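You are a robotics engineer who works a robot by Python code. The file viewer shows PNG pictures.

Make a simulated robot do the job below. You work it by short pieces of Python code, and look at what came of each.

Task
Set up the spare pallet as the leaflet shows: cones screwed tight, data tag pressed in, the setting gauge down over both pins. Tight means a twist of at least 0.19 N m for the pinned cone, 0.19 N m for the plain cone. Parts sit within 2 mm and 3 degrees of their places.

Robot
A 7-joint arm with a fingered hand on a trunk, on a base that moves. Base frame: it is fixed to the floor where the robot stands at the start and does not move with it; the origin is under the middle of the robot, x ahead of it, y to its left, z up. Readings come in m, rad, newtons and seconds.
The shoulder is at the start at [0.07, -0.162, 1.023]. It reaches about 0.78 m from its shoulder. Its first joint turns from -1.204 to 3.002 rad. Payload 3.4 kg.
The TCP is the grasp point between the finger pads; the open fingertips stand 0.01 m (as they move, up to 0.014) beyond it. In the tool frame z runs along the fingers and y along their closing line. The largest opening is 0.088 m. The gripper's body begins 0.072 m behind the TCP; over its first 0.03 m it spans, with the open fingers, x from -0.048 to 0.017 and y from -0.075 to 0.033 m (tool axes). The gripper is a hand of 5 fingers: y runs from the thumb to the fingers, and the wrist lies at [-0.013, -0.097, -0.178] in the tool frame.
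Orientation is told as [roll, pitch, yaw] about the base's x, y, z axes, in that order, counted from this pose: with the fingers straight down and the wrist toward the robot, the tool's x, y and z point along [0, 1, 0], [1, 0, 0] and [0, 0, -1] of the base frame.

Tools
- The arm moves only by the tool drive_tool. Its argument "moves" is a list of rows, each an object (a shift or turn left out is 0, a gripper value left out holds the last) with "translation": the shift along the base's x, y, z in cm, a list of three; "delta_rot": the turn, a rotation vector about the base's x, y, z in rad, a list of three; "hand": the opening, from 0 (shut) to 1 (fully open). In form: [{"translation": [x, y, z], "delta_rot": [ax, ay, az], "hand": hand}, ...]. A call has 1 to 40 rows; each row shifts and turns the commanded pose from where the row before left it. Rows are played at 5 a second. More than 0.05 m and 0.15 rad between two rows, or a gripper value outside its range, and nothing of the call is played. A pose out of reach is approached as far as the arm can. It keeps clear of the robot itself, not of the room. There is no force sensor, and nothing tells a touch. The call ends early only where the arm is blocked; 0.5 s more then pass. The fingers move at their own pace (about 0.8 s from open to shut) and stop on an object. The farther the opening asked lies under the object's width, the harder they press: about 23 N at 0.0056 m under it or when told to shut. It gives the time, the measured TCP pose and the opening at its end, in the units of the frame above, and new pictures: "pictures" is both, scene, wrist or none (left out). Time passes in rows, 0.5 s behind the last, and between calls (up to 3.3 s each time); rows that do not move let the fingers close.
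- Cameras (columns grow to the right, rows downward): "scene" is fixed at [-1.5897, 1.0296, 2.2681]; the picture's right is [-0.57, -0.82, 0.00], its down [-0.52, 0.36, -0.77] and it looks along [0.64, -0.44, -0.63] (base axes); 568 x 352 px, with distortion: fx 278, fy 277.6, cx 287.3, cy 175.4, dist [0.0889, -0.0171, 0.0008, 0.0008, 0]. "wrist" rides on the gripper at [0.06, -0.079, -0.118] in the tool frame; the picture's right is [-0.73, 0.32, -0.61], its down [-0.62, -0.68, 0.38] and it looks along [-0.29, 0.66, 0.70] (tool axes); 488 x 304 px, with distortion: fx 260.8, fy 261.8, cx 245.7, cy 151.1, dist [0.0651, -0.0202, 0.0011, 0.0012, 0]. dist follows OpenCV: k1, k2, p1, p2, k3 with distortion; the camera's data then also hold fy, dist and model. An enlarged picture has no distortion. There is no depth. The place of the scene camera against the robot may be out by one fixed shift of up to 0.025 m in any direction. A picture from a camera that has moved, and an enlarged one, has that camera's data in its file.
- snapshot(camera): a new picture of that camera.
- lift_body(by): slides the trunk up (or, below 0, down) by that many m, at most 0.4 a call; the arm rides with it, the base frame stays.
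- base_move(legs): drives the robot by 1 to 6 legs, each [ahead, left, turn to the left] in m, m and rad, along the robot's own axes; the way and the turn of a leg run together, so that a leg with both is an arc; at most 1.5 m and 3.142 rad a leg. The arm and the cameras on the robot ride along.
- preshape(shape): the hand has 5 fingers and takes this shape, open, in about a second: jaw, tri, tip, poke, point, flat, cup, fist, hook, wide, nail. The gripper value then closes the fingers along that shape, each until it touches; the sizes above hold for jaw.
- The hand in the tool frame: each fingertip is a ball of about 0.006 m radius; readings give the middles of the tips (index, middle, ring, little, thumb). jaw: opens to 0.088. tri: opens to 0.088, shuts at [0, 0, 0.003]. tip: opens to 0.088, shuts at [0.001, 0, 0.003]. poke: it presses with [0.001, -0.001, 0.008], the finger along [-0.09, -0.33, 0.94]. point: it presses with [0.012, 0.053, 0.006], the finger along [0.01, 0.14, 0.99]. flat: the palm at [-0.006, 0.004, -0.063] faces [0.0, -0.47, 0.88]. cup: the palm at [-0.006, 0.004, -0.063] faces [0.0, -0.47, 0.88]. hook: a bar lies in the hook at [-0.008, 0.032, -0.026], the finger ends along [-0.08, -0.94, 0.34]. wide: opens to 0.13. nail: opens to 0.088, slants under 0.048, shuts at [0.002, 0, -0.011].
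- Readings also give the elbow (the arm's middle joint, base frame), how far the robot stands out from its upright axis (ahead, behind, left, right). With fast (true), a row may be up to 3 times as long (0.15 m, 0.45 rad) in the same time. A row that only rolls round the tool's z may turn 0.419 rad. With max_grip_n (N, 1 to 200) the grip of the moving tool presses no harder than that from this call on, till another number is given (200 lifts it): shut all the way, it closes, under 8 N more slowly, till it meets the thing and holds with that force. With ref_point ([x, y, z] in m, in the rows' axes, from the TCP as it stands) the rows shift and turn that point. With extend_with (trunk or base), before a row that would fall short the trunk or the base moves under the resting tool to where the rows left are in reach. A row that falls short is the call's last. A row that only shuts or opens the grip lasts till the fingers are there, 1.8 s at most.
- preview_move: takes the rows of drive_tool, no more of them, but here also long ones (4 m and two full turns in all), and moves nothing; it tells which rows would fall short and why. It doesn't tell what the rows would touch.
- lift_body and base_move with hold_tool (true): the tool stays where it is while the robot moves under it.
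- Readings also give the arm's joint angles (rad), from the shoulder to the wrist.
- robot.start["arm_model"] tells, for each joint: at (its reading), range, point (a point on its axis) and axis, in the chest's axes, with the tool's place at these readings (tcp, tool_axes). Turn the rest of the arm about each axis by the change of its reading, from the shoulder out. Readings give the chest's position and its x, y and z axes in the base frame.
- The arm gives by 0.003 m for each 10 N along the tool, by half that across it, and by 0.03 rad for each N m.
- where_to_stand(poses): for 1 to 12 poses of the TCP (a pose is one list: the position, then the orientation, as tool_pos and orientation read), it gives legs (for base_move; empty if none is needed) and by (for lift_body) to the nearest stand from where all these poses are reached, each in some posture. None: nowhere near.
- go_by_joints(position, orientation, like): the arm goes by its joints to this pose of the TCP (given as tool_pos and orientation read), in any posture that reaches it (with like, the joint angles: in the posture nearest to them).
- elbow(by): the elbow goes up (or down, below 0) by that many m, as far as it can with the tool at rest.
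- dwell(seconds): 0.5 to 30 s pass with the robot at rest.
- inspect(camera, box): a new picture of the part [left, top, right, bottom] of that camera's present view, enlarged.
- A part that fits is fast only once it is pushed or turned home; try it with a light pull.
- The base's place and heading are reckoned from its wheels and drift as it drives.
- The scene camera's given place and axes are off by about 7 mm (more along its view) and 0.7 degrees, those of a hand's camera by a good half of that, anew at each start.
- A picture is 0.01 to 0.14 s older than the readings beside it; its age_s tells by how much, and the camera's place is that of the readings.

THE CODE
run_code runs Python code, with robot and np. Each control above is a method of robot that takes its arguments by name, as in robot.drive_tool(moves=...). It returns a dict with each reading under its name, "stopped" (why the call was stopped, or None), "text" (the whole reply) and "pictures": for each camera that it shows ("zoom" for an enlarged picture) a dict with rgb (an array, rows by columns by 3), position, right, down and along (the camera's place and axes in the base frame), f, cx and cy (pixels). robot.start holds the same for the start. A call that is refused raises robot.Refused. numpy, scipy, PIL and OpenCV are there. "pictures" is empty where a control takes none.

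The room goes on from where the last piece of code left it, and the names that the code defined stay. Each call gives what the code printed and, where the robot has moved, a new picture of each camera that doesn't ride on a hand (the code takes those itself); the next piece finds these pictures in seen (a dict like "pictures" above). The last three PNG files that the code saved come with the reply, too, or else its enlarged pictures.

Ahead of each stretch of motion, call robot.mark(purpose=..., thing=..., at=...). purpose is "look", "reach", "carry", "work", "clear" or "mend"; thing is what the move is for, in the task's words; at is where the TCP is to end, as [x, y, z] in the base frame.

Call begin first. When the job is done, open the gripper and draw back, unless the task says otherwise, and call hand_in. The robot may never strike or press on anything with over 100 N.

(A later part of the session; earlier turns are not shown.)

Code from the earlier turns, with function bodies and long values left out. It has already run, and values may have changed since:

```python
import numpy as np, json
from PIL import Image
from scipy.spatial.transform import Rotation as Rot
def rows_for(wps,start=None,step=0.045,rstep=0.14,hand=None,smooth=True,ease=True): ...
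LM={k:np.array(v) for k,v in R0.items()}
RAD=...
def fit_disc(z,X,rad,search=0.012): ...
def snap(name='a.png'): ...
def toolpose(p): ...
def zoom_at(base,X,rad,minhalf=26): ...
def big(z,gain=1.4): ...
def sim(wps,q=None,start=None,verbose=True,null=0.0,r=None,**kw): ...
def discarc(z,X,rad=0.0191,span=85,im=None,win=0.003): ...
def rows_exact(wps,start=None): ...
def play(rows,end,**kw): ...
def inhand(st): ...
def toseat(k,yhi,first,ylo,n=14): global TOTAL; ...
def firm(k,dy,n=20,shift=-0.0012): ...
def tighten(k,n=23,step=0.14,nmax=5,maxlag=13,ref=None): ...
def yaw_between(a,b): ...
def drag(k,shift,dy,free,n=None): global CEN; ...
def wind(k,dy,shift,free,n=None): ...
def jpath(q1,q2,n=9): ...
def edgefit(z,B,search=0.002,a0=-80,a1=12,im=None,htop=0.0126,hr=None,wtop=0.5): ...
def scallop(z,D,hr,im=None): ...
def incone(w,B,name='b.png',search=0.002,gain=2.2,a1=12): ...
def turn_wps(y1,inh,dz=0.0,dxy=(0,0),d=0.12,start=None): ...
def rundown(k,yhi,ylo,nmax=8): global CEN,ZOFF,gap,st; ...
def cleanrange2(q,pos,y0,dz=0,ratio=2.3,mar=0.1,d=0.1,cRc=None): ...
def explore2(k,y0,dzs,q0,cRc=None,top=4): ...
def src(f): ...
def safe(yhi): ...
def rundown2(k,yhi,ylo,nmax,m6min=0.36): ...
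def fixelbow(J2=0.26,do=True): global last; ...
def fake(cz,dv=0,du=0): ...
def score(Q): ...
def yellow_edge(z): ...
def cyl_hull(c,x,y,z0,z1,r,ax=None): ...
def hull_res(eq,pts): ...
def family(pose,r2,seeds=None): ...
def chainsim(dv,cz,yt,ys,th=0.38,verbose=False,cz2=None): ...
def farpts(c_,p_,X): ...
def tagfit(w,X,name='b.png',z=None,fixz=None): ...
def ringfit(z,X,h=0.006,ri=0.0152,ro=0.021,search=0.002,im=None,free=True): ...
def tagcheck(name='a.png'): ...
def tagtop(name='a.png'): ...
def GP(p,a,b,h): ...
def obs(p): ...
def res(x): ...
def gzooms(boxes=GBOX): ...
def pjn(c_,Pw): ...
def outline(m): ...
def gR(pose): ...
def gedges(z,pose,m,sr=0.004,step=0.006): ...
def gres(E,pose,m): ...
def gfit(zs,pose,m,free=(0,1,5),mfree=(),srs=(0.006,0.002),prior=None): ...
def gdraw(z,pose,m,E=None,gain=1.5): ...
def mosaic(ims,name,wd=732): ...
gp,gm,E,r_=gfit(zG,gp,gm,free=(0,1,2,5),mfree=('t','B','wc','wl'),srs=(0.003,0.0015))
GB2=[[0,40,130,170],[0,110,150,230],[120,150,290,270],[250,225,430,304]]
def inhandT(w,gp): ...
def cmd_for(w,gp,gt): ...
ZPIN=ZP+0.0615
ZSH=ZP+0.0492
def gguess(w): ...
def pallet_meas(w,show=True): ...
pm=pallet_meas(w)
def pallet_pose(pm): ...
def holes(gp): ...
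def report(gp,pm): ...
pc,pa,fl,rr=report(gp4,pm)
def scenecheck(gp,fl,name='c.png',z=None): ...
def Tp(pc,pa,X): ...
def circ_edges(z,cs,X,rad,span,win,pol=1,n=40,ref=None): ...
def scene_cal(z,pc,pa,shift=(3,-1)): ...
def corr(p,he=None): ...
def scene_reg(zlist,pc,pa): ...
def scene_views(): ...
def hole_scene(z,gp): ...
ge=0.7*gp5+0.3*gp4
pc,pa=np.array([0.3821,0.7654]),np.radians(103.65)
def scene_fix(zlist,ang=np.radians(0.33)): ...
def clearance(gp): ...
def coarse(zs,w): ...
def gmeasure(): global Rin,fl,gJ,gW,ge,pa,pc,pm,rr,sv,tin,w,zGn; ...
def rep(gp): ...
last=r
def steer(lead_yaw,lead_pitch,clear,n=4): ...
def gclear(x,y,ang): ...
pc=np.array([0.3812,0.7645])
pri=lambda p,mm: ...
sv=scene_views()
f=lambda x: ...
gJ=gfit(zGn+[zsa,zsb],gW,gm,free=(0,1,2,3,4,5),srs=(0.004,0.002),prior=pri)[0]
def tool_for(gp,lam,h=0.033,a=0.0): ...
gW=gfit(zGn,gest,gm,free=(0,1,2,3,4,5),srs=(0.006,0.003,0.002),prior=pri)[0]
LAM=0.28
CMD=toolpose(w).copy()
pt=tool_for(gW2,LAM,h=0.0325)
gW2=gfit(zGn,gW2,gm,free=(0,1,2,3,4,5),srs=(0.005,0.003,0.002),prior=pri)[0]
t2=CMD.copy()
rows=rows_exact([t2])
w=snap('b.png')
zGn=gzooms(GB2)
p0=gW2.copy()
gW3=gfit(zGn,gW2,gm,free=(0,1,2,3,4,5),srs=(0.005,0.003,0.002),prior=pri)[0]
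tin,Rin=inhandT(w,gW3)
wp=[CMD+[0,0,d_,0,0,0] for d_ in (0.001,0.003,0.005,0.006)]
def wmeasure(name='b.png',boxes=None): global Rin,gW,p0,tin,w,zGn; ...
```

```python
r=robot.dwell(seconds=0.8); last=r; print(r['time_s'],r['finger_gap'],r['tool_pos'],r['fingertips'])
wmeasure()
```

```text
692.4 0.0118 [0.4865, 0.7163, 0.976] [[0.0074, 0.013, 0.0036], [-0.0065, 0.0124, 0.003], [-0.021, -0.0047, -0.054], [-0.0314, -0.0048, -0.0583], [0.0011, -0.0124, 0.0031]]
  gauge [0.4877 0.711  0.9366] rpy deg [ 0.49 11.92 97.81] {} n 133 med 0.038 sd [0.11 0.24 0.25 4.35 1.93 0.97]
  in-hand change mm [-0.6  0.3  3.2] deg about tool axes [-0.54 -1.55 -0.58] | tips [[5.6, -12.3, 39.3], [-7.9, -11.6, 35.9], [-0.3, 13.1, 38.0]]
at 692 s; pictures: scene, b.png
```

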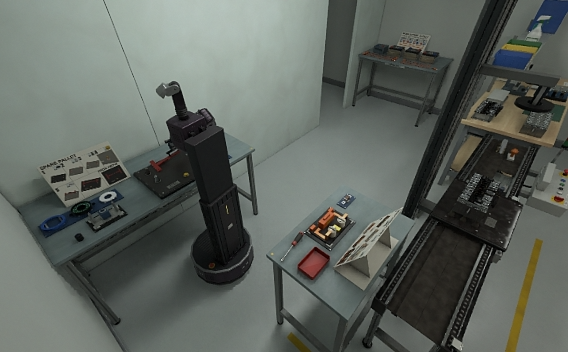

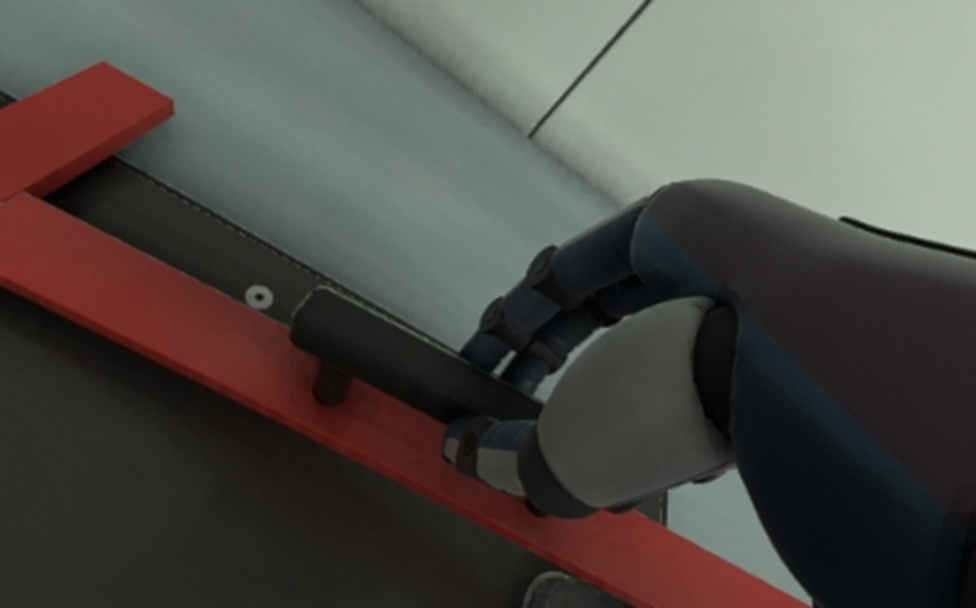

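```python
t2=CMD.copy(); t2[:3]+=gR(gW)@[0.0008,0.0003,-0.0062]
r=play([{'hand':0.19}]+rows_exact([(CMD+t2)/2,t2])+[{},{'hand':0.1},{'hand':0.1}],t2); print(last['fingertips'])
tin,Rin=inhandT(w,gW); tin=tin+w['Rt'].T@gR(gW)@[-0.0008,0,0.0062]
wmeasure(); clearance(gW)
```

```text
t 694.7 pos [0.4864, 0.7173, 0.9699] ori [0.076, 0.005, 0.124] err mm/mrad [ 0.5  0.5 -0.8  6.8  0.6 -0.5] gap 0.0106 q [0.782, 0.686, -1.293, 1.728, 0.314, -1.192, 1.44] chest z 1.3805
[[0.0075, 0.0117, 0.0024], [-0.0086, 0.0121, 0.0035], [-0.0204, -0.0061, -0.0518], [-0.0293, -0.0062, -0.0566], [0.0008, -0.0116, 0.0015]]
  gauge [0.4874 0.7109 0.9357] rpy deg [-0.27 12.03 97.77] {} n 136 med 0.038 sd [0.11 0.27 0.24 3.86 2.11 1.06]
  in-hand change mm [-0.2  0.   0.6] deg about tool axes [-0.63 -0.1  -0.23] | tips [[6.2, -11.4, 34.8], [-8.9, -11.6, 29.1], [-0.2, 12.0, 34.0]]
    sFL top in gauge frame mm [224.7 182.6  63.2] below plate by -70.5
    sRL top in gauge frame mm [240.6  48.   53.4] below plate by -60.7
    sRR top in gauge frame mm [-98.6  13.1  -6.5] below plate by -0.8
    sFR top in gauge frame mm [-109.6  147.4  -20.8] below plate by 13.5
    corner 1 1 [0.3836 0.8657 0.8921]
    corner 1 -1 [0.5459 0.888  0.8929]
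    corner -1 1 [0.4293 0.5308 0.9642]
    corner -1 -1 [0.5916 0.5531 0.9649]
    tip 0 [  6.2 -11.4  34.8]
    tip 1 [ -8.9 -11.6  29.1]
    tip 4 [-0.2 12.  34. ]
at 695 s; pictures: scene, b.png
```

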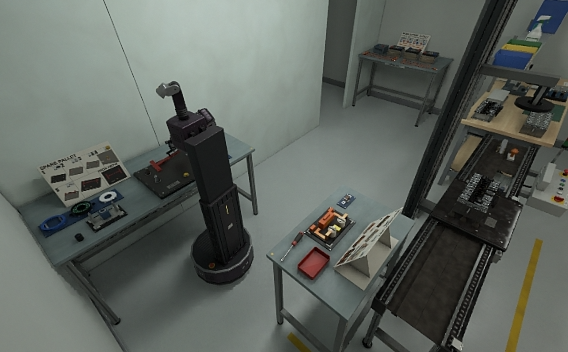

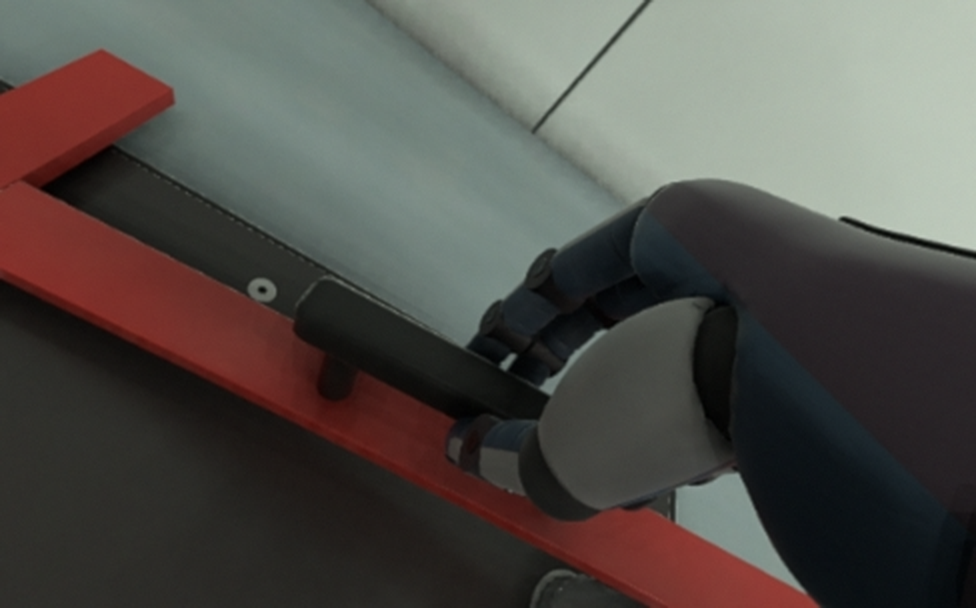

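```python
def gmove(gfrom,gto,n,hold=0):
    """smooth rows that take the gauge from one pose to another"""
    ss=np.arange(1,n+1)/n; ss=ss-np.sin(2*np.pi*ss)/(2*np.pi) if n>=6 else (1-np.cos(np.pi*ss))/2
    wp=[cmd_for(w,gfrom,gfrom+(gto-gfrom)*a_) for a_ in ss]; Q=sim(wp,smooth=False)
    r=play(rows_exact(wp),wp[-1]); print(last['fingertips']); return r
g1=gW.copy(); g1[2]+=0.019; g1[4]=np.radians(6.0); g1[3]=0
r=gmove(gW,g1,6); wmeasure(); clearance(gW)
```

```text
rows 1 end [ 0.78  0.76 -1.25  1.8   0.37 -1.13  1.46] margin [1.93 1.09 1.27 0.72 2.49 0.21 1.55] maxstep [0.01 0.07 0.04 0.07 0.06 0.08 0.02] min|J6| 1.13 err 0.0 elbow [0.3171 0.4131 1.2126]
t 696.2 pos [0.488, 0.7122, 0.9904] ori [0.176, 0.008, 0.124] err mm/mrad [ 1.4 -1.   0.3  1.5 -2.2 -0.5] gap 0.0118 q [0.77, 0.759, -1.244, 1.798, 0.367, -1.127, 1.452] chest z 1.3795
[[0.008, 0.0114, 0.0028], [-0.0063, 0.0126, 0.0037], [-0.0214, -0.0038, -0.0554], [-0.0315, -0.0045, -0.0596], [0.0005, -0.0124, 0.0021]]
  gauge [0.4877 0.7115 0.9545] rpy deg [ 0.5   5.46 98.7 ] {} n 120 med 0.035 sd [0.1  0.33 0.23 3.77 2.45 1.19]
  in-hand change mm [ 1.7 -0.3  1.2] deg about tool axes [ 0.76  0.87 -0.72] | tips [[5.2, -11.1, 35.2], [-8.4, -11.9, 30.5], [-1.6, 12.9, 33.9]]
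    sFL top in gauge frame mm [234.5 179.7  16. ] below plate by -23.4
    sRL top in gauge frame mm [247.1  44.8   6.1] below plate by -13.4
    sRR top in gauge frame mm [-97.3  14.9 -14.2] below plate by 6.9
    sFR top in gauge frame mm [-107.8  149.2  -28.7] below plate by 21.4
    corner 1 1 [0.3808 0.8686 0.9315]
    corner 1 -1 [0.5427 0.8932 0.9301]
    corner -1 1 [0.4328 0.5285 0.9644]
    corner -1 -1 [0.5948 0.5531 0.963 ]
    tip 0 [  5.2 -11.1  35.2]
    tip 1 [ -8.4 -11.9  30.5]
    tip 4 [-1.6 12.9 33.9]
at 696 s; pictures: scene, b.png
```

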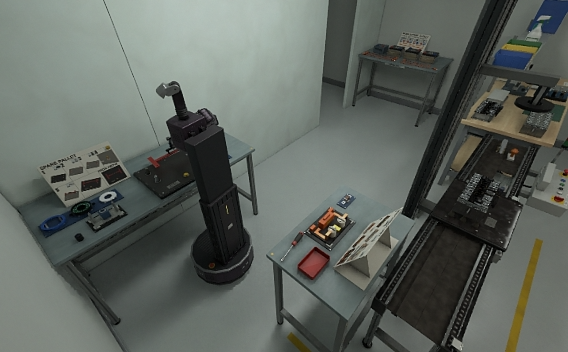

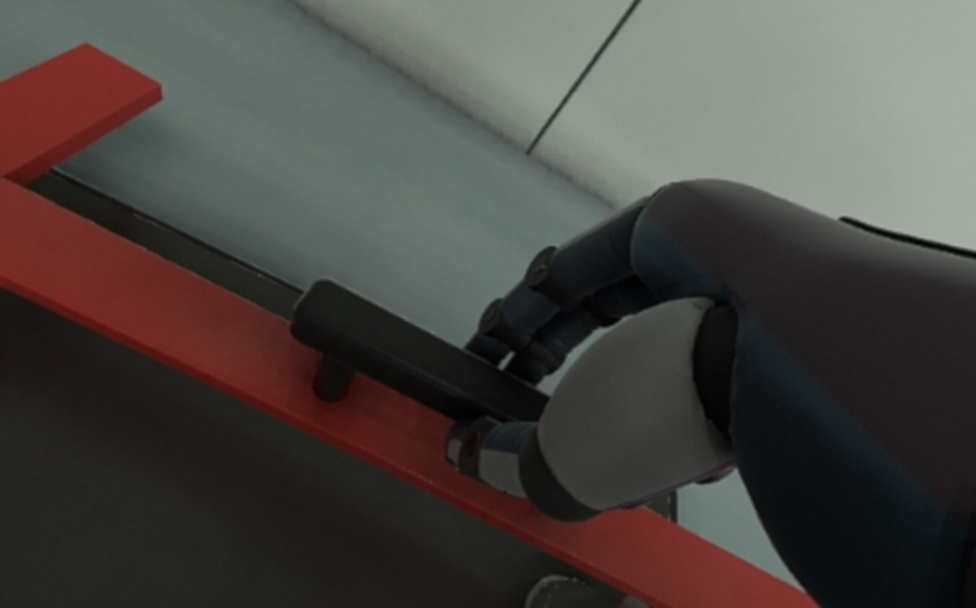

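```python
for i in range(2):
    r=robot.dwell(seconds=0.5); last=r; print(r['time_s'],r['finger_gap'])
    wmeasure()
```

```text
696.7 0.0118
  gauge [0.4877 0.7123 0.9544] rpy deg [ 0.62  4.47 98.62] {} n 116 med 0.033 sd [0.1  0.32 0.22 3.77 2.49 1.22]
  in-hand change mm [ 0.9 -0.1  0.2] deg about tool axes [0.14 1.05 0.11] | tips [[4.9, -11.1, 35.1], [-8.8, -11.9, 30.6], [-1.9, 12.9, 33.9]]
697.2 0.0118
  gauge [0.4878 0.7114 0.9543] rpy deg [ 0.63  5.59 98.67] {} n 119 med 0.04 sd [0.1  0.32 0.23 3.77 2.44 1.18]
  in-hand change mm [-0.9  0.  -0.1] deg about tool axes [-0.01 -1.12 -0.04] | tips [[5.1, -11.1, 35.3], [-8.5, -11.9, 30.6], [-1.7, 12.9, 33.9]]
at 697 s; pictures: scene, b.png
```

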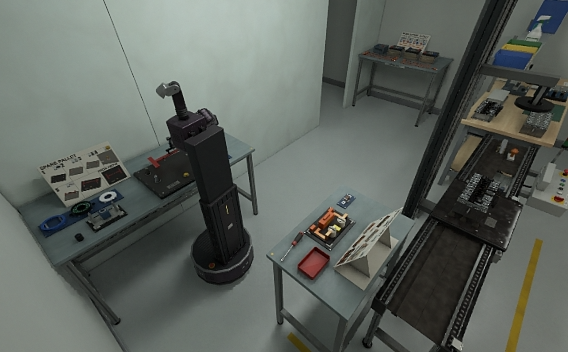

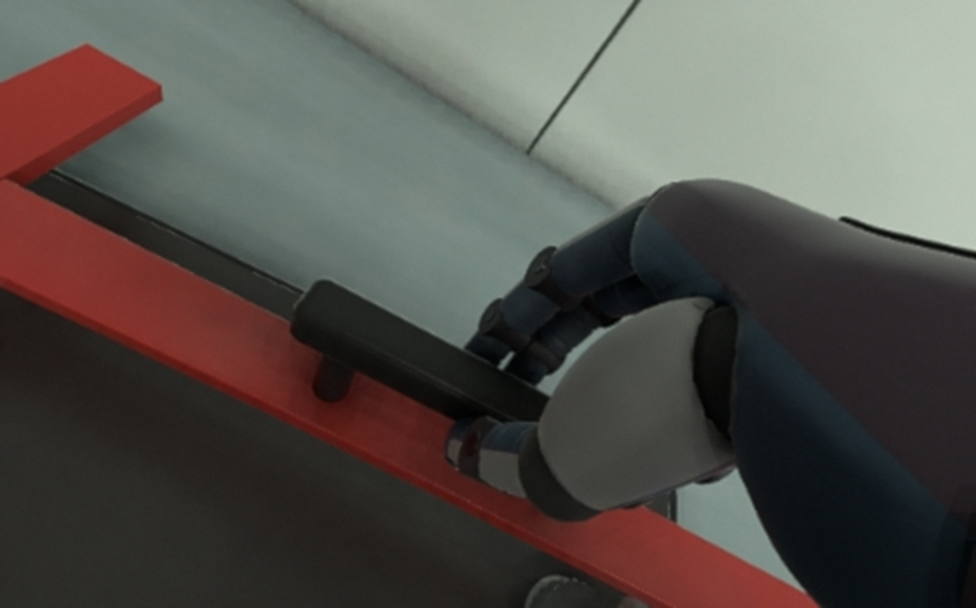

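```python
robot.mark(purpose='carry',thing='setting gauge',at=[float(pc[0]),float(pc[1]),0.98])
g0=gW.copy(); g0[4]=np.radians(5.05); g0[1]+=0.0004; tin,Rin=inhandT(w,g0)
pc=np.array([0.3814,0.7650]); g1=np.r_[pc,ZPIN+0.008+gm['t'],0,0,pa]
sm=lambda s:np.clip(s,0,1)-np.sin(2*np.pi*np.clip(s,0,1))/(2*np.pi)
n=16; wp=[]
for i in range(1,n+1):
    a_=sm(i/7); b_=sm((i-2)/(n-2)); g_=g0.copy()
    g_[[0,1,5]]+=(g1-g0)[[0,1,5]]*b_; g_[[3,4]]+=(g1-g0)[[3,4]]*a_; g_[2]+=(g1[2]+0.005-g0[2])*a_-0.005*sm((i-10)/6)
    wp.append(cmd_for(w,g0,g_))
Q=sim(wp,smooth=False); print(wp[-1])
r=play(rows_exact(wp),wp[-1]); print(last['fingertips'])
def fullmeasure():
    global pm,pc,pa,fl,rr,gJ,sv,ge
    wmeasure(); sv=scene_views(); P0=np.array([0.3814,0.7650]); pa=np.radians(103.65); ds=[]
    for k_,X,rad in (('scrRL',LM['scrRL'],RAD['scrRL']),('topRL',LM['sRL']+[0,0,0.0492],0.0086)):
        X=Tp(P0,pa,X); z=zoom_at(w,X,rad+0.004); f=fit_disc(z,X,rad,0.004) if z else None
        if f is not None and f[2]>0.45: ds.append((f[0]-X)[:2]); print('  ',k_,np.round((f[0]-X)*1000,2),round(f[2],2))
    for k_ in ('sRL','sRR'):
        X=Tp(P0,pa,LM[k_]); z=zoom_at(w,X,0.022); D,n=discarc(z,X) if z else (None,0)
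        if D is not None and n>18: ds.append((D-X)[:2]); print('  ',k_,np.round((D-X)*1000,2),n)
    pc=P0+(np.mean(ds,0) if ds else 0); fl,rr=Tp(pc,pa,LM['sFL'])[:2],Tp(pc,pa,LM['sRR'])[:2]; scene_reg(sv,pc,pa); rep(gW)
    gJ=gfit(zGn+sv[1:],gW,gm,free=(0,1,2,3,4,5),srs=(0.003,0.002))[0]; hole_scene(sv[1],gJ); rep(gJ); ge=0.7*gJ+0.3*gW
    Image.fromarray(gdraw(sv[1],gJ,gm,gain=2.0)).save('a.png')
fullmeasure()
```

```text
rows 4 end [ 0.66  0.69 -1.29  2.09  0.18 -1.3   1.6 ] margin [1.81 1.1  1.28 0.42 2.48 0.11 1.4 ] maxstep [0.04 0.05 0.03 0.12 0.08 0.1  0.06] min|J6| 1.08 err 0.0 elbow [0.297  0.4233 1.1816]
[0.3805 0.7632 1.0007 0.2629 0.0015 0.2125]
t 700.6 pos [0.3789, 0.7629, 1.002] ori [0.27, 0.004, 0.206] err mm/mrad [-1.6 -0.3  1.3  7.1  2.5 -6.5] gap 0.0118 q [0.646, 0.695, -1.278, 2.098, 0.183, -1.307, 1.602] chest z 1.381
[[0.0069, 0.0115, 0.0036], [-0.0079, 0.0117, 0.002], [-0.0214, -0.0038, -0.0554], [-0.0315, -0.0045, -0.0596], [0.0005, -0.0124, 0.0021]]
  gauge [0.3791 0.7641 0.9655] rpy deg [  0.87   1.73 102.22] {} n 132 med 0.061 sd [0.12 0.32 0.25 3.69 2.52 1.25]
  in-hand change mm [-2.1 -0.3 -0.1] deg about tool axes [ 0.26 -2.12  1.27] | tips [[5.2, -11.0, 34.9], [-9.4, -11.1, 32.1], [-1.2, 13.0, 34.2]]
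   sRL [-1.01  0.32  0.  ] 27
   sRR [-0.88  0.53  0.  ] 35
  scene reg deg 0.32 resid [[-0.1, -0.2], [-0.0, -0.0], [0.7, 0.3], [-0.5, -0.1]]
     pin-hole FL [-2.4 -0.7 -4.3] RR [  5.2   3.8 -12.7]
  gauge [0.3783 0.7649 0.9668] rpy deg [  0.8   2.3 101.9] {} n 367 med 0.098 sd [0.04 0.03 0.05 0.74 0.37 0.32]
  hole seen - fitted mm [ 0.43 -0.17  0.  ]
     pin-hole FL [-2.5 -1.9 -3.8] RR [  6.8   3.6 -15.8]
at 701 s; pictures: scene, b.png, a.png
```

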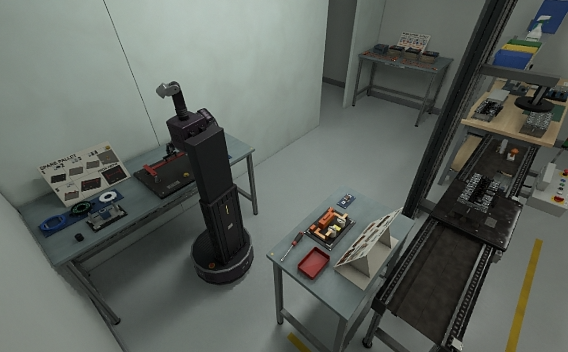

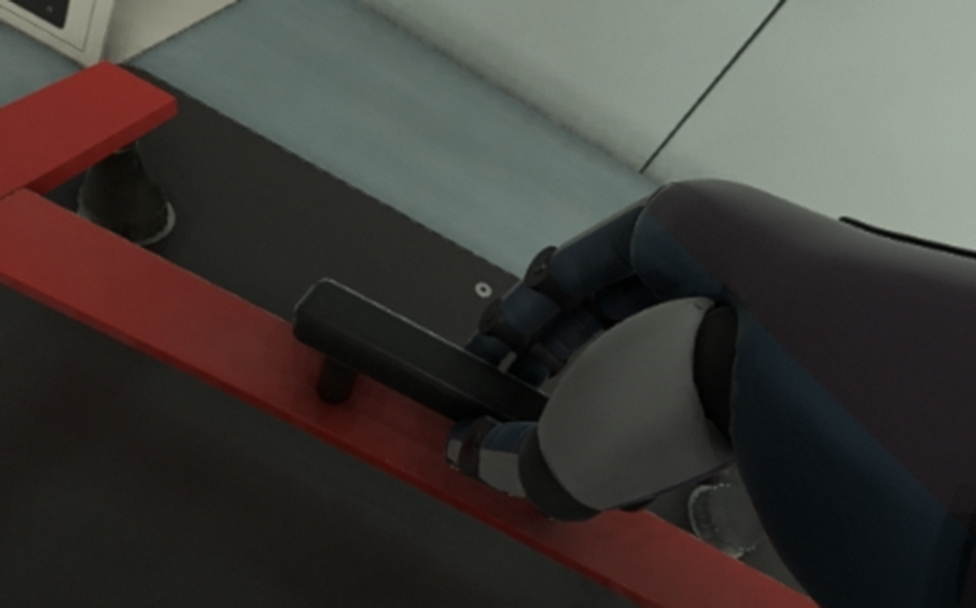

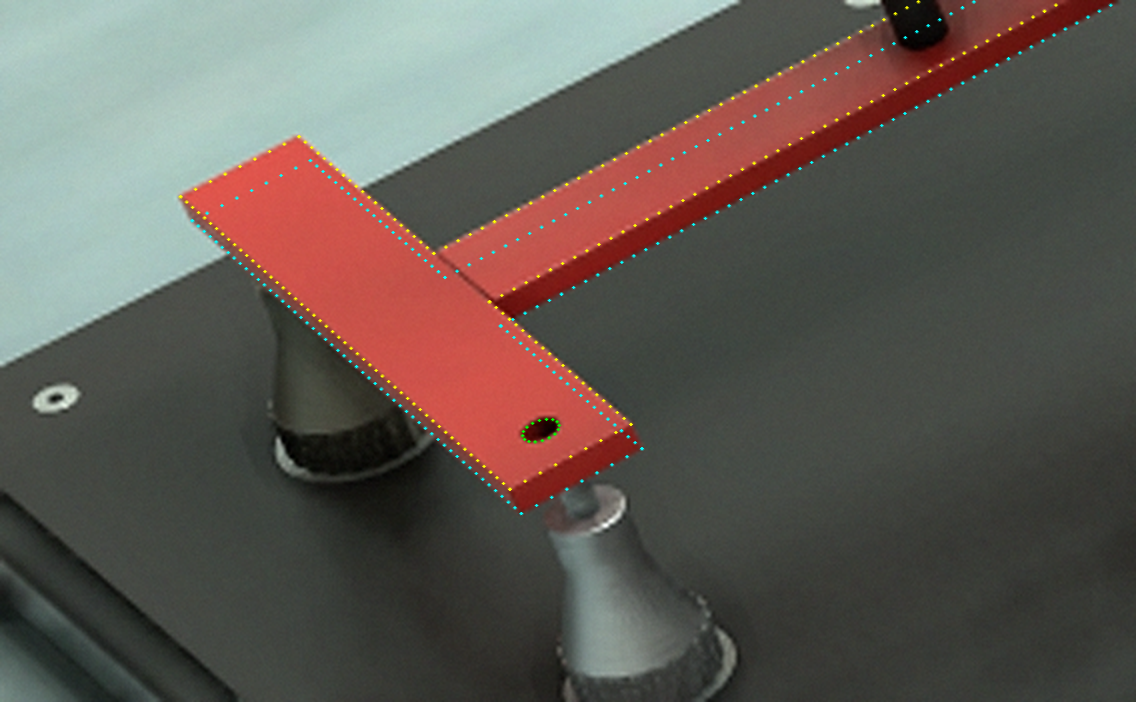

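```python
g1=np.r_[pc,ZPIN+0.0055+gm['t'],0,np.radians(0.2),pa]
r=gmove(ge,g1,6); fullmeasure()
```

```text
rows 1 end [ 0.63  0.72 -1.28  2.08  0.16 -1.21  1.59] margin [1.78 1.1  1.28 0.42 2.68 0.11 1.41] maxstep [0.02 0.03 0.   0.01 0.02 0.09 0.  ] min|J6| 1.21 err 0.0 elbow [0.2929 0.4151 1.1829]
t 702.0 pos [0.3829, 0.7618, 0.9974] ori [0.298, -0.017, 0.239] err mm/mrad [ 0.6 -0.9  0.6  1.5 -4.  -2.4] gap 0.0118 q [0.644, 0.723, -1.295, 2.08, 0.164, -1.215, 1.607] chest z 1.3815
[[0.0069, 0.0115, 0.0036], [-0.0079, 0.0117, 0.002], [-0.0214, -0.0038, -0.0554], [-0.0315, -0.0045, -0.0596], [0.0005, -0.0124, 0.0021]]
  gauge [0.3828 0.764  0.9612] rpy deg [ -0.17   0.39 104.22] {} n 137 med 0.06 sd [0.11 0.28 0.25 3.3  2.07 1.09]
  in-hand change mm [-0.2 -0.1  0.1] deg about tool axes [ 0.14 -0.25 -0.09] | tips [[5.2, -11.0, 35.1], [-9.4, -11.1, 32.2], [-1.1, 13.0, 34.3]]
   sRL [-1.46 -0.76  0.  ] 28
   sRR [-0.95 -0.06  0.  ] 25
  scene reg deg 0.32 resid [[-0.1, -0.2], [-0.0, -0.0], [0.6, 0.2], [-0.5, -0.1]]
     pin-hole FL [-1.   2.1 -2.7] RR [-4.2 -0.8 -5.5]
  gauge [0.3819 0.7644 0.9628] rpy deg [  0.05   0.9  103.89] {} n 373 med 0.102 sd [0.05 0.03 0.05 0.71 0.34 0.3 ]
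  hole seen - fitted mm [ 0.4  -0.16 -0.  ]
     pin-hole FL [-1.   1.1 -3. ] RR [-2.4 -0.5 -8.3]
at 702 s; pictures: scene, b.png, a.png
```

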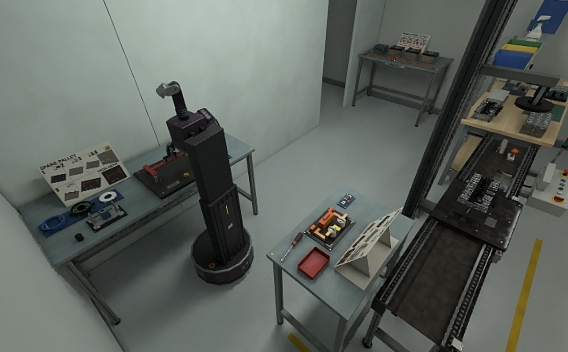

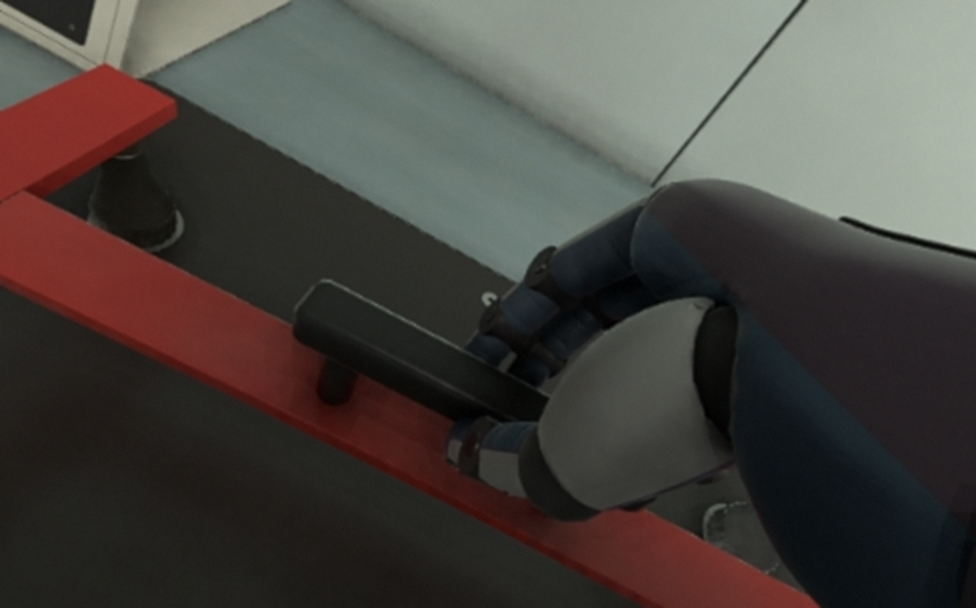

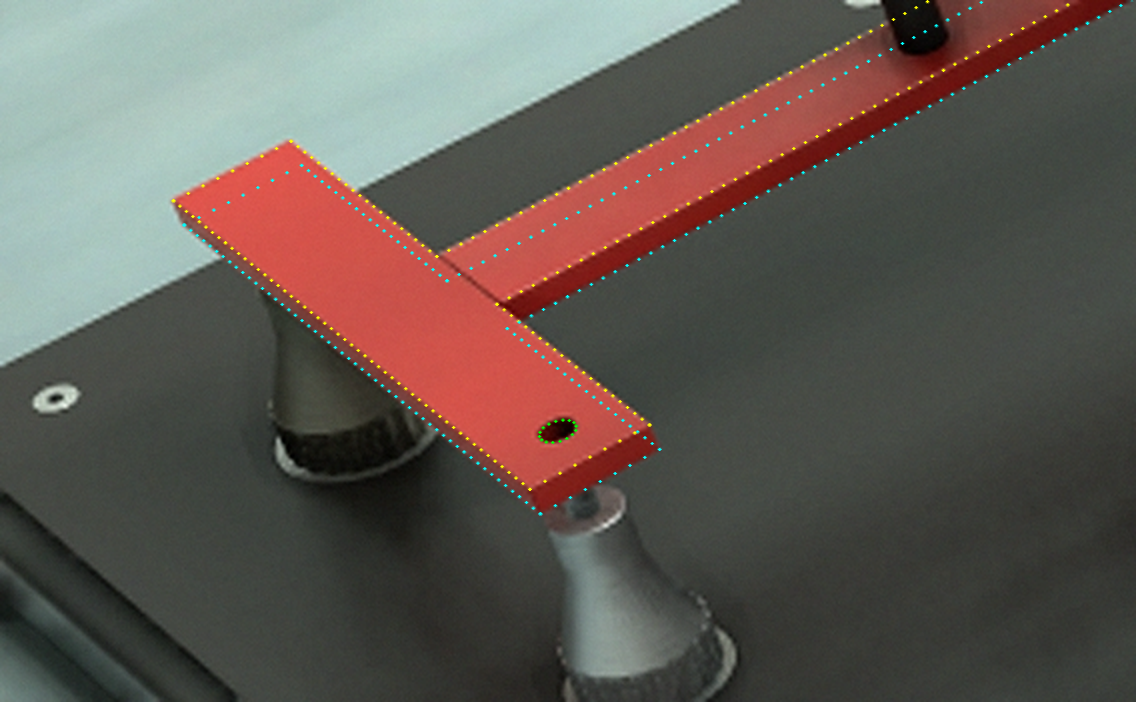

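```python
g0=ge.copy(); g0[0]+=0.0002
wp=[]
for fl_,dz in ((0.3,0.0003),(0.8,0.001),(1.0,0.002),(1,0.004),(1,0.0065),(1,0.009),(1,0.0105)):
    gt=np.r_[pc,g0[2]-dz,0,np.radians(0.15),pa]; g_=g0+(gt-g0)*fl_; g_[2]=gt[2]; wp.append(cmd_for(w,g0,g_))
r=play(rows_exact(wp),wp[-1]); print(last['fingertips']); fullmeasure()
```

```text
t 703.7 pos [0.3804, 0.7618, 0.9874] ori [0.311, -0.01, 0.235] err mm/mrad [ 0.2 -0.8  1.1  4.1  2.6 -0.4] gap 0.0118 q [0.616, 0.717, -1.297, 2.058, 0.138, -1.187, 1.62] chest z 1.3815
[[0.0069, 0.0115, 0.0036], [-0.0079, 0.0117, 0.002], [-0.0214, -0.0038, -0.0554], [-0.0315, -0.0045, -0.0596], [0.0005, -0.0124, 0.0021]]
  gauge [0.3809 0.7652 0.9514] rpy deg [ -1.34  -0.38 103.87] {} n 140 med 0.051 sd [0.12 0.29 0.23 3.41 2.28 1.17]
  in-hand change mm [ 0.1  0.8 -0.1] deg about tool axes [-1.42  0.06 -0.38] | tips [[5.3, -11.1, 34.7], [-9.3, -11.1, 31.8], [-1.1, 12.9, 34.5]]
   sRL [-0.24  0.84  0.  ] 46
   sRR [0.1  0.34 0.  ] 45
  scene reg deg 0.33 resid [[-0.1, -0.2], [-0.1, -0.0], [0.7, 0.3], [-0.5, -0.1]]
     pin-hole FL [0.9 1.1 6.1] RR [-0.4 -0.4  5.3]
  gauge [0.3803 0.7662 0.9523] rpy deg [ -0.99   0.18 103.6 ] {} n 387 med 0.06 sd [0.04 0.02 0.04 0.8  0.27 0.26]
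  hole seen - fitted mm [ 0.58 -0.21  0.  ]
     pin-hole FL [ 0.8 -0.3  6.5] RR [ 1.  -0.9  3.1]
at 704 s; pictures: scene, b.png, a.png
```

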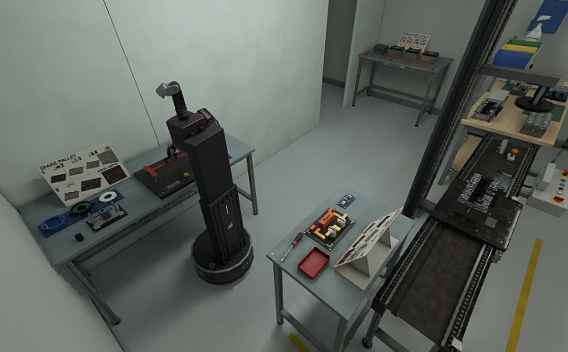

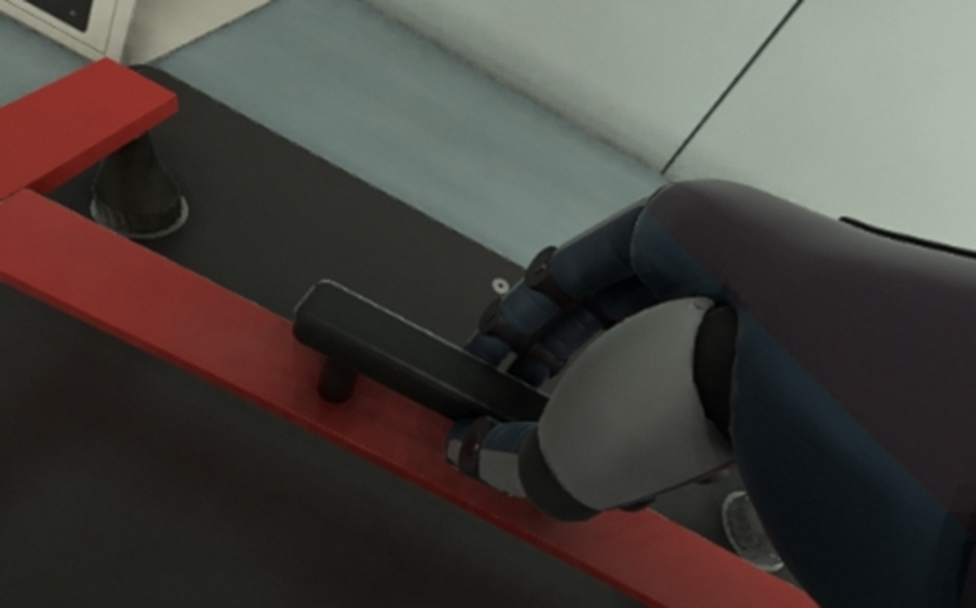

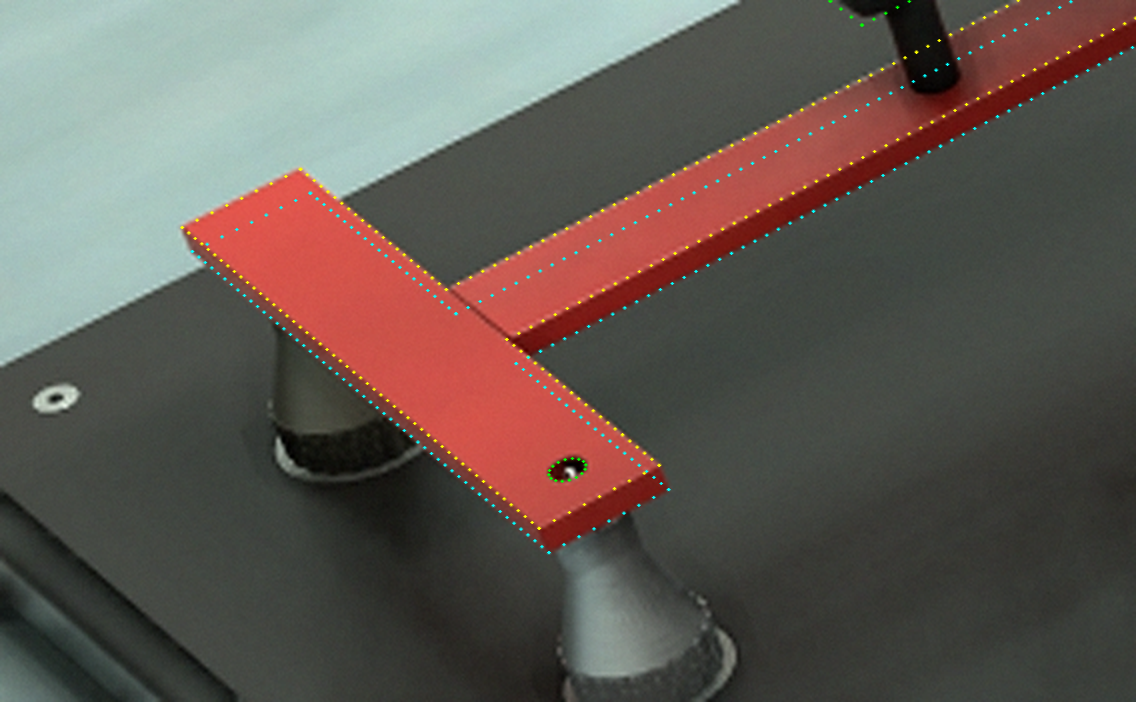

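```python
wp=[CMD+np.r_[0.0004*min(1,d_/0.002),0,-d_,0,0,0] for d_ in (0.001,0.003,0.005,0.007,0.0085,0.0095)]
r=play(rows_exact(wp),wp[-1]); print(last['fingertips']); fullmeasure(); print('seat top z',ZSH+gm['t'])
```

```text
t 705.4 pos [0.3815, 0.763, 0.9806] ori [0.312, -0.012, 0.232] err mm/mrad [ 0.9  0.4  3.8  5.1  0.6 -3.4] gap 0.0127 q [0.606, 0.71, -1.297, 2.032, 0.127, -1.161, 1.62] chest z 1.3796
[[0.0069, 0.0115, 0.0036], [-0.0081, 0.0117, 0.0037], [-0.0214, -0.0038, -0.0554], [-0.0315, -0.0045, -0.0596], [0.0005, -0.0124, 0.0021]]
  gauge [0.3809 0.7652 0.9457] rpy deg [ -0.07  -0.39 103.76] {} n 134 med 0.058 sd [0.12 0.31 0.24 3.31 2.35 1.22]
  in-hand change mm [ 0.1 -0.7 -0.9] deg about tool axes [ 1.32 -0.05  0.41] | tips [[5.4, -11.0, 34.0], [-8.9, -11.1, 29.5], [-0.9, 13.0, 33.3]]
   sRL [0.1  0.99 0.  ] 59
   sRR [-0.11 -0.24  0.  ] 60
  scene reg deg 0.33 resid [[-0.2, -0.2], [-0.1, -0.0], [0.8, 0.3], [-0.5, -0.1]]
     pin-hole FL [ 0.8  0.7 10.3] RR [ 0.1 -0.4 12.5]
  gauge [0.3806 0.7661 0.946 ] rpy deg [ -0.15   0.09 103.58] {} n 381 med 0.088 sd [0.04 0.02 0.04 0.75 0.3  0.3 ]
  hole seen - fitted mm [-0.08  0.18  0.  ]
     pin-hole FL [ 0.7 -0.5 11.6] RR [ 0.9 -0.9 10.6]
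seat top z 0.9447811295892808
at 705 s; pictures: scene, b.png, a.png
```

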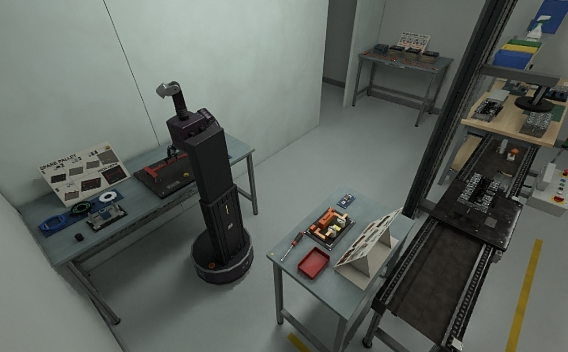

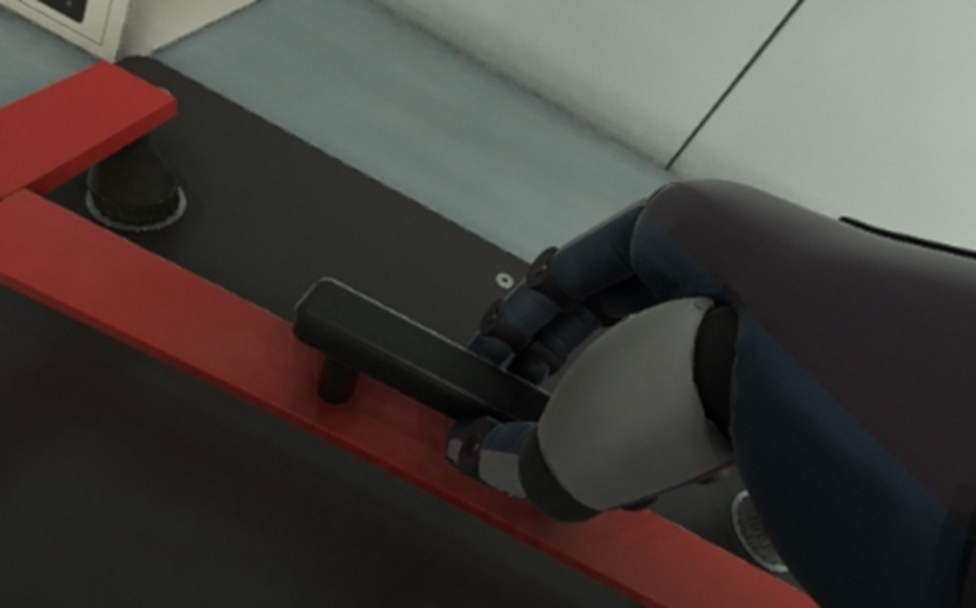

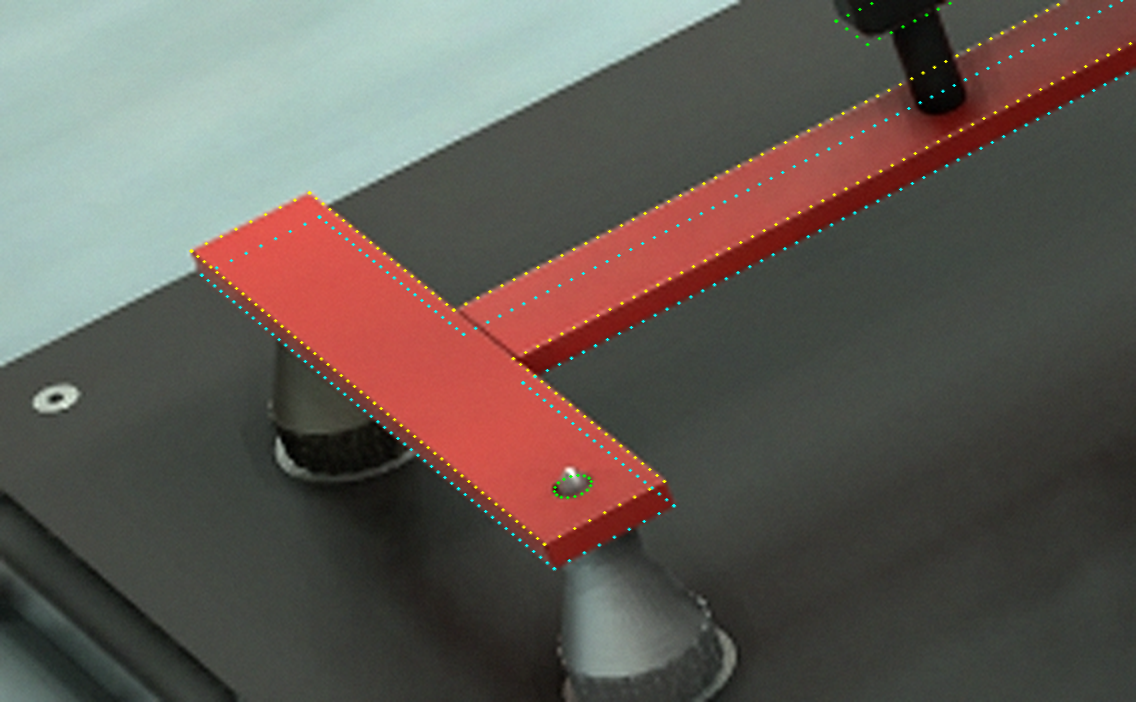

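```python
wp=[np.r_[CMD[0],CMD[1]-0.003,1.02,CMD[3:]],np.r_[0.372,0.70,1.045,0.22,-0.03,0.36],np.r_[0.35,0.50,1.045,0.0,-0.08,0.5]]
Q=sim(wp); print(np.round(Q[::2],2))
robot.mark(purpose='clear',thing='setting gauge',at=[0.35,0.50,1.045])
t2=CMD+[0,0,0.0015,0,0,0]
r=play(rows_exact([t2])+[{'hand':0.6}],t2)
rows=rows_for(wp); rows[3]['hand']=1.0
r=play(rows,wp[-1])
w=snap('a.png')
zs_=robot.inspect(camera='scene',box=[132,150,212,200])['pictures']['zoom']; Image.fromarray(big(zs_,2.0)).save('b.png')
zr=zoom_at(w,np.r_[rr,0.925],0.04); Image.fromarray(big(zr,1.6)).save('c.png')
```

```text
rows 9 end [ 0.49  1.66 -1.4   2.42 -0.1  -0.67  1.56] margin [1.64 0.9  1.17 0.07 2.57 0.14 1.38] maxstep [0.05 0.15 0.03 0.12 0.13 0.12 0.09] min|J6| 0.67 err 0.0 elbow [0.1972 0.2426 1.3814]
[[ 0.6   0.71 -1.3   2.02  0.12 -1.16  1.62]
 [ 0.68  0.77 -1.26  2.19  0.23 -1.28  1.59]
 [ 0.68  1.06 -1.29  2.36  0.28 -1.16  1.45]
 [ 0.6   1.33 -1.32  2.44  0.19 -0.97  1.41]
 [ 0.5   1.6  -1.37  2.43 -0.02 -0.73  1.5 ]]
t 707.0 pos [0.3791, 0.7624, 0.9787] ori [0.308, -0.011, 0.235] err mm/mrad [-1.5 -0.2  0.4  1.1  1.6 -0.4] gap 0.0525 q [0.604, 0.71, -1.297, 2.033, 0.124, -1.164, 1.62] chest z 1.3795
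t 709.9 pos [0.3501, 0.4995, 1.0481] ori [0.003, -0.078, 0.499] err mm/mrad [ 0.1 -0.5  3.1  3.   2.  -1. ] gap 0.0879 q [0.435, 1.66, -1.342, 2.421, -0.096, -0.677, 1.559] chest z 1.3798
at 710 s; pictures: scene, a.png, b.png, c.png
```

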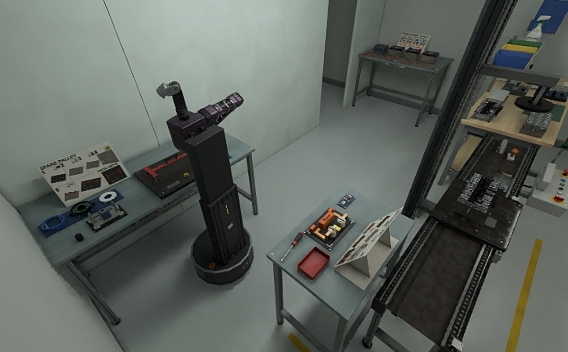

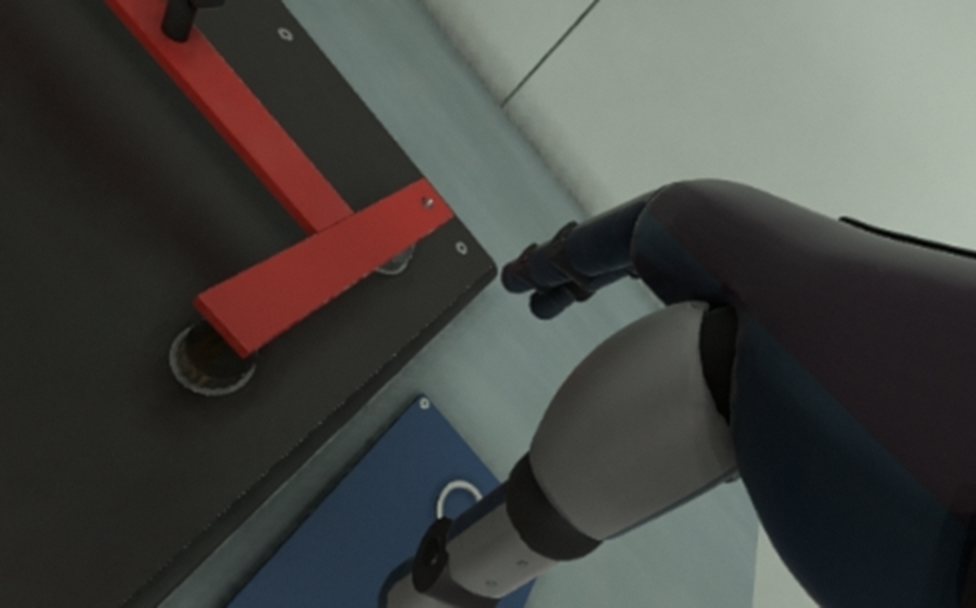

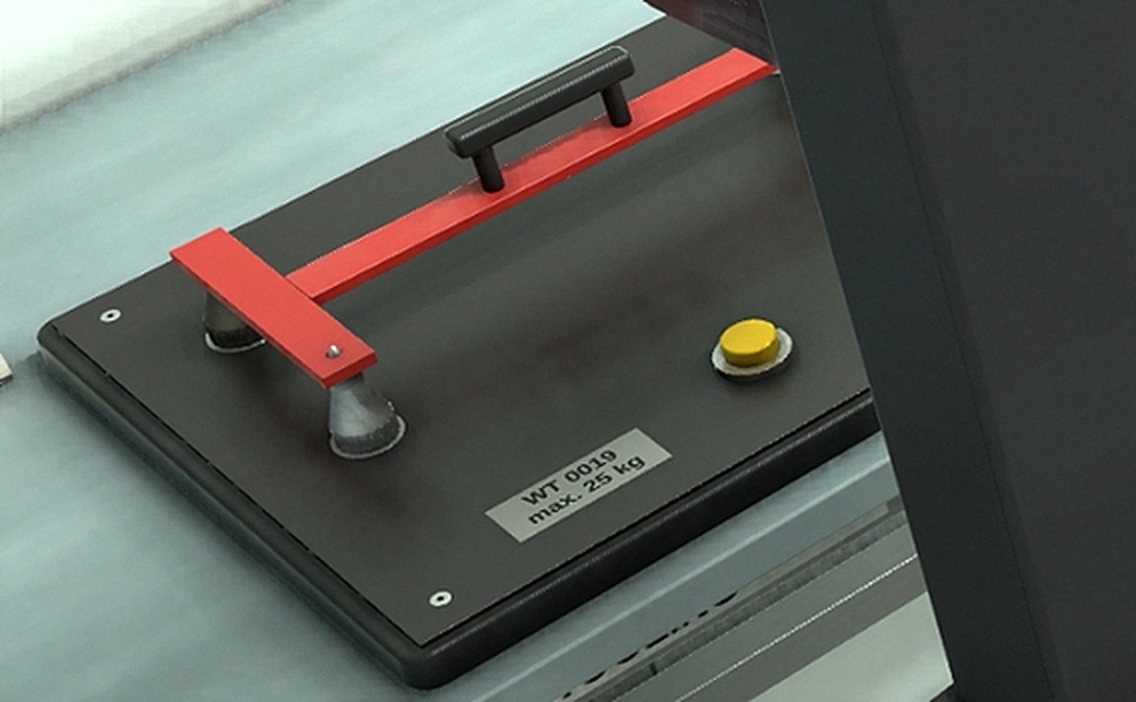

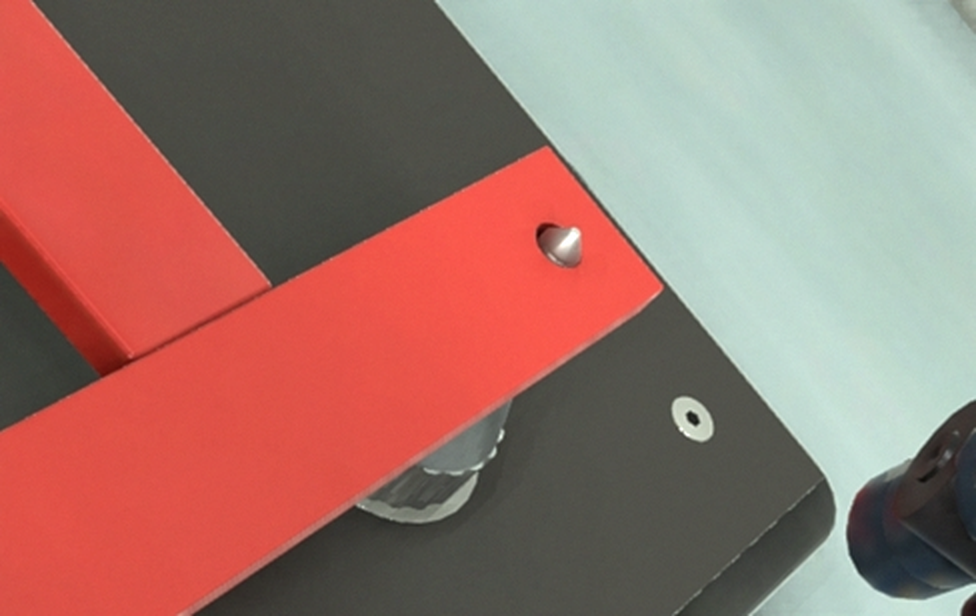

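```python
r = robot.snapshot(camera="scene")
from PIL import Image
Image.fromarray(r["pictures"]["scene"]["rgb"]).save("final_scene.png")
r2 = robot.snapshot(camera="wrist")
Image.fromarray(r2["pictures"]["wrist"]["rgb"]).resize((976,608)).save("final_wrist.png")
print(r2["text"][:800])
```

```text
taken
at 710 s; pictures: final_scene.png, final_wrist.png
```

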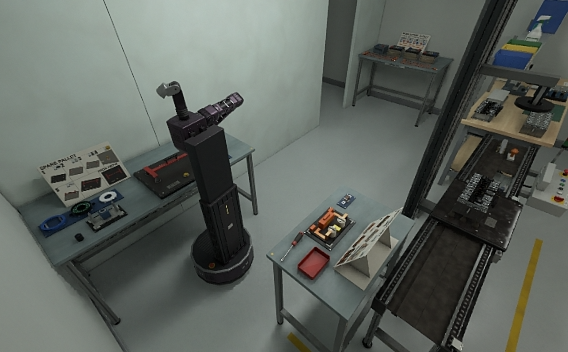

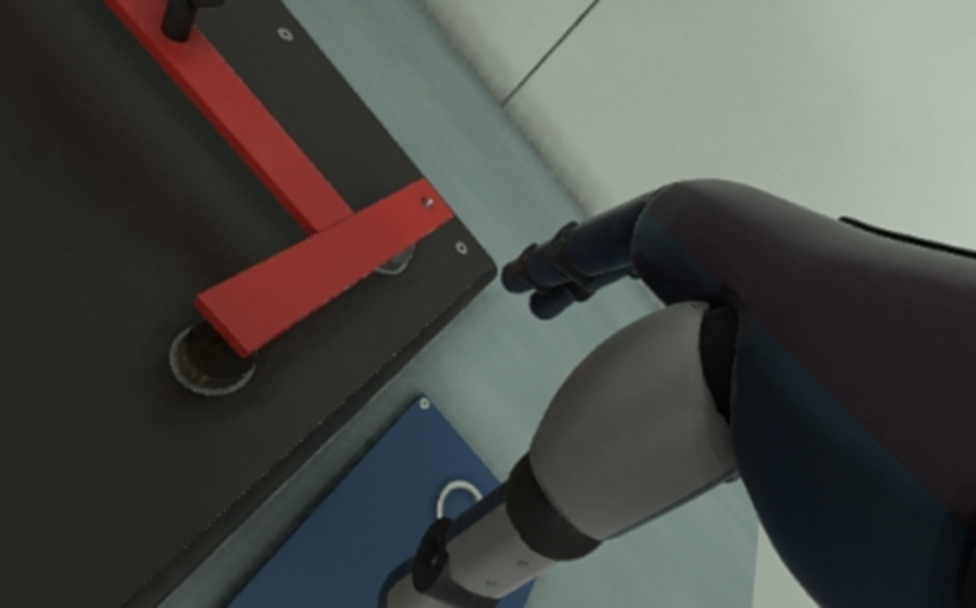

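Request:
hand_in()

```text
Handed in.
```

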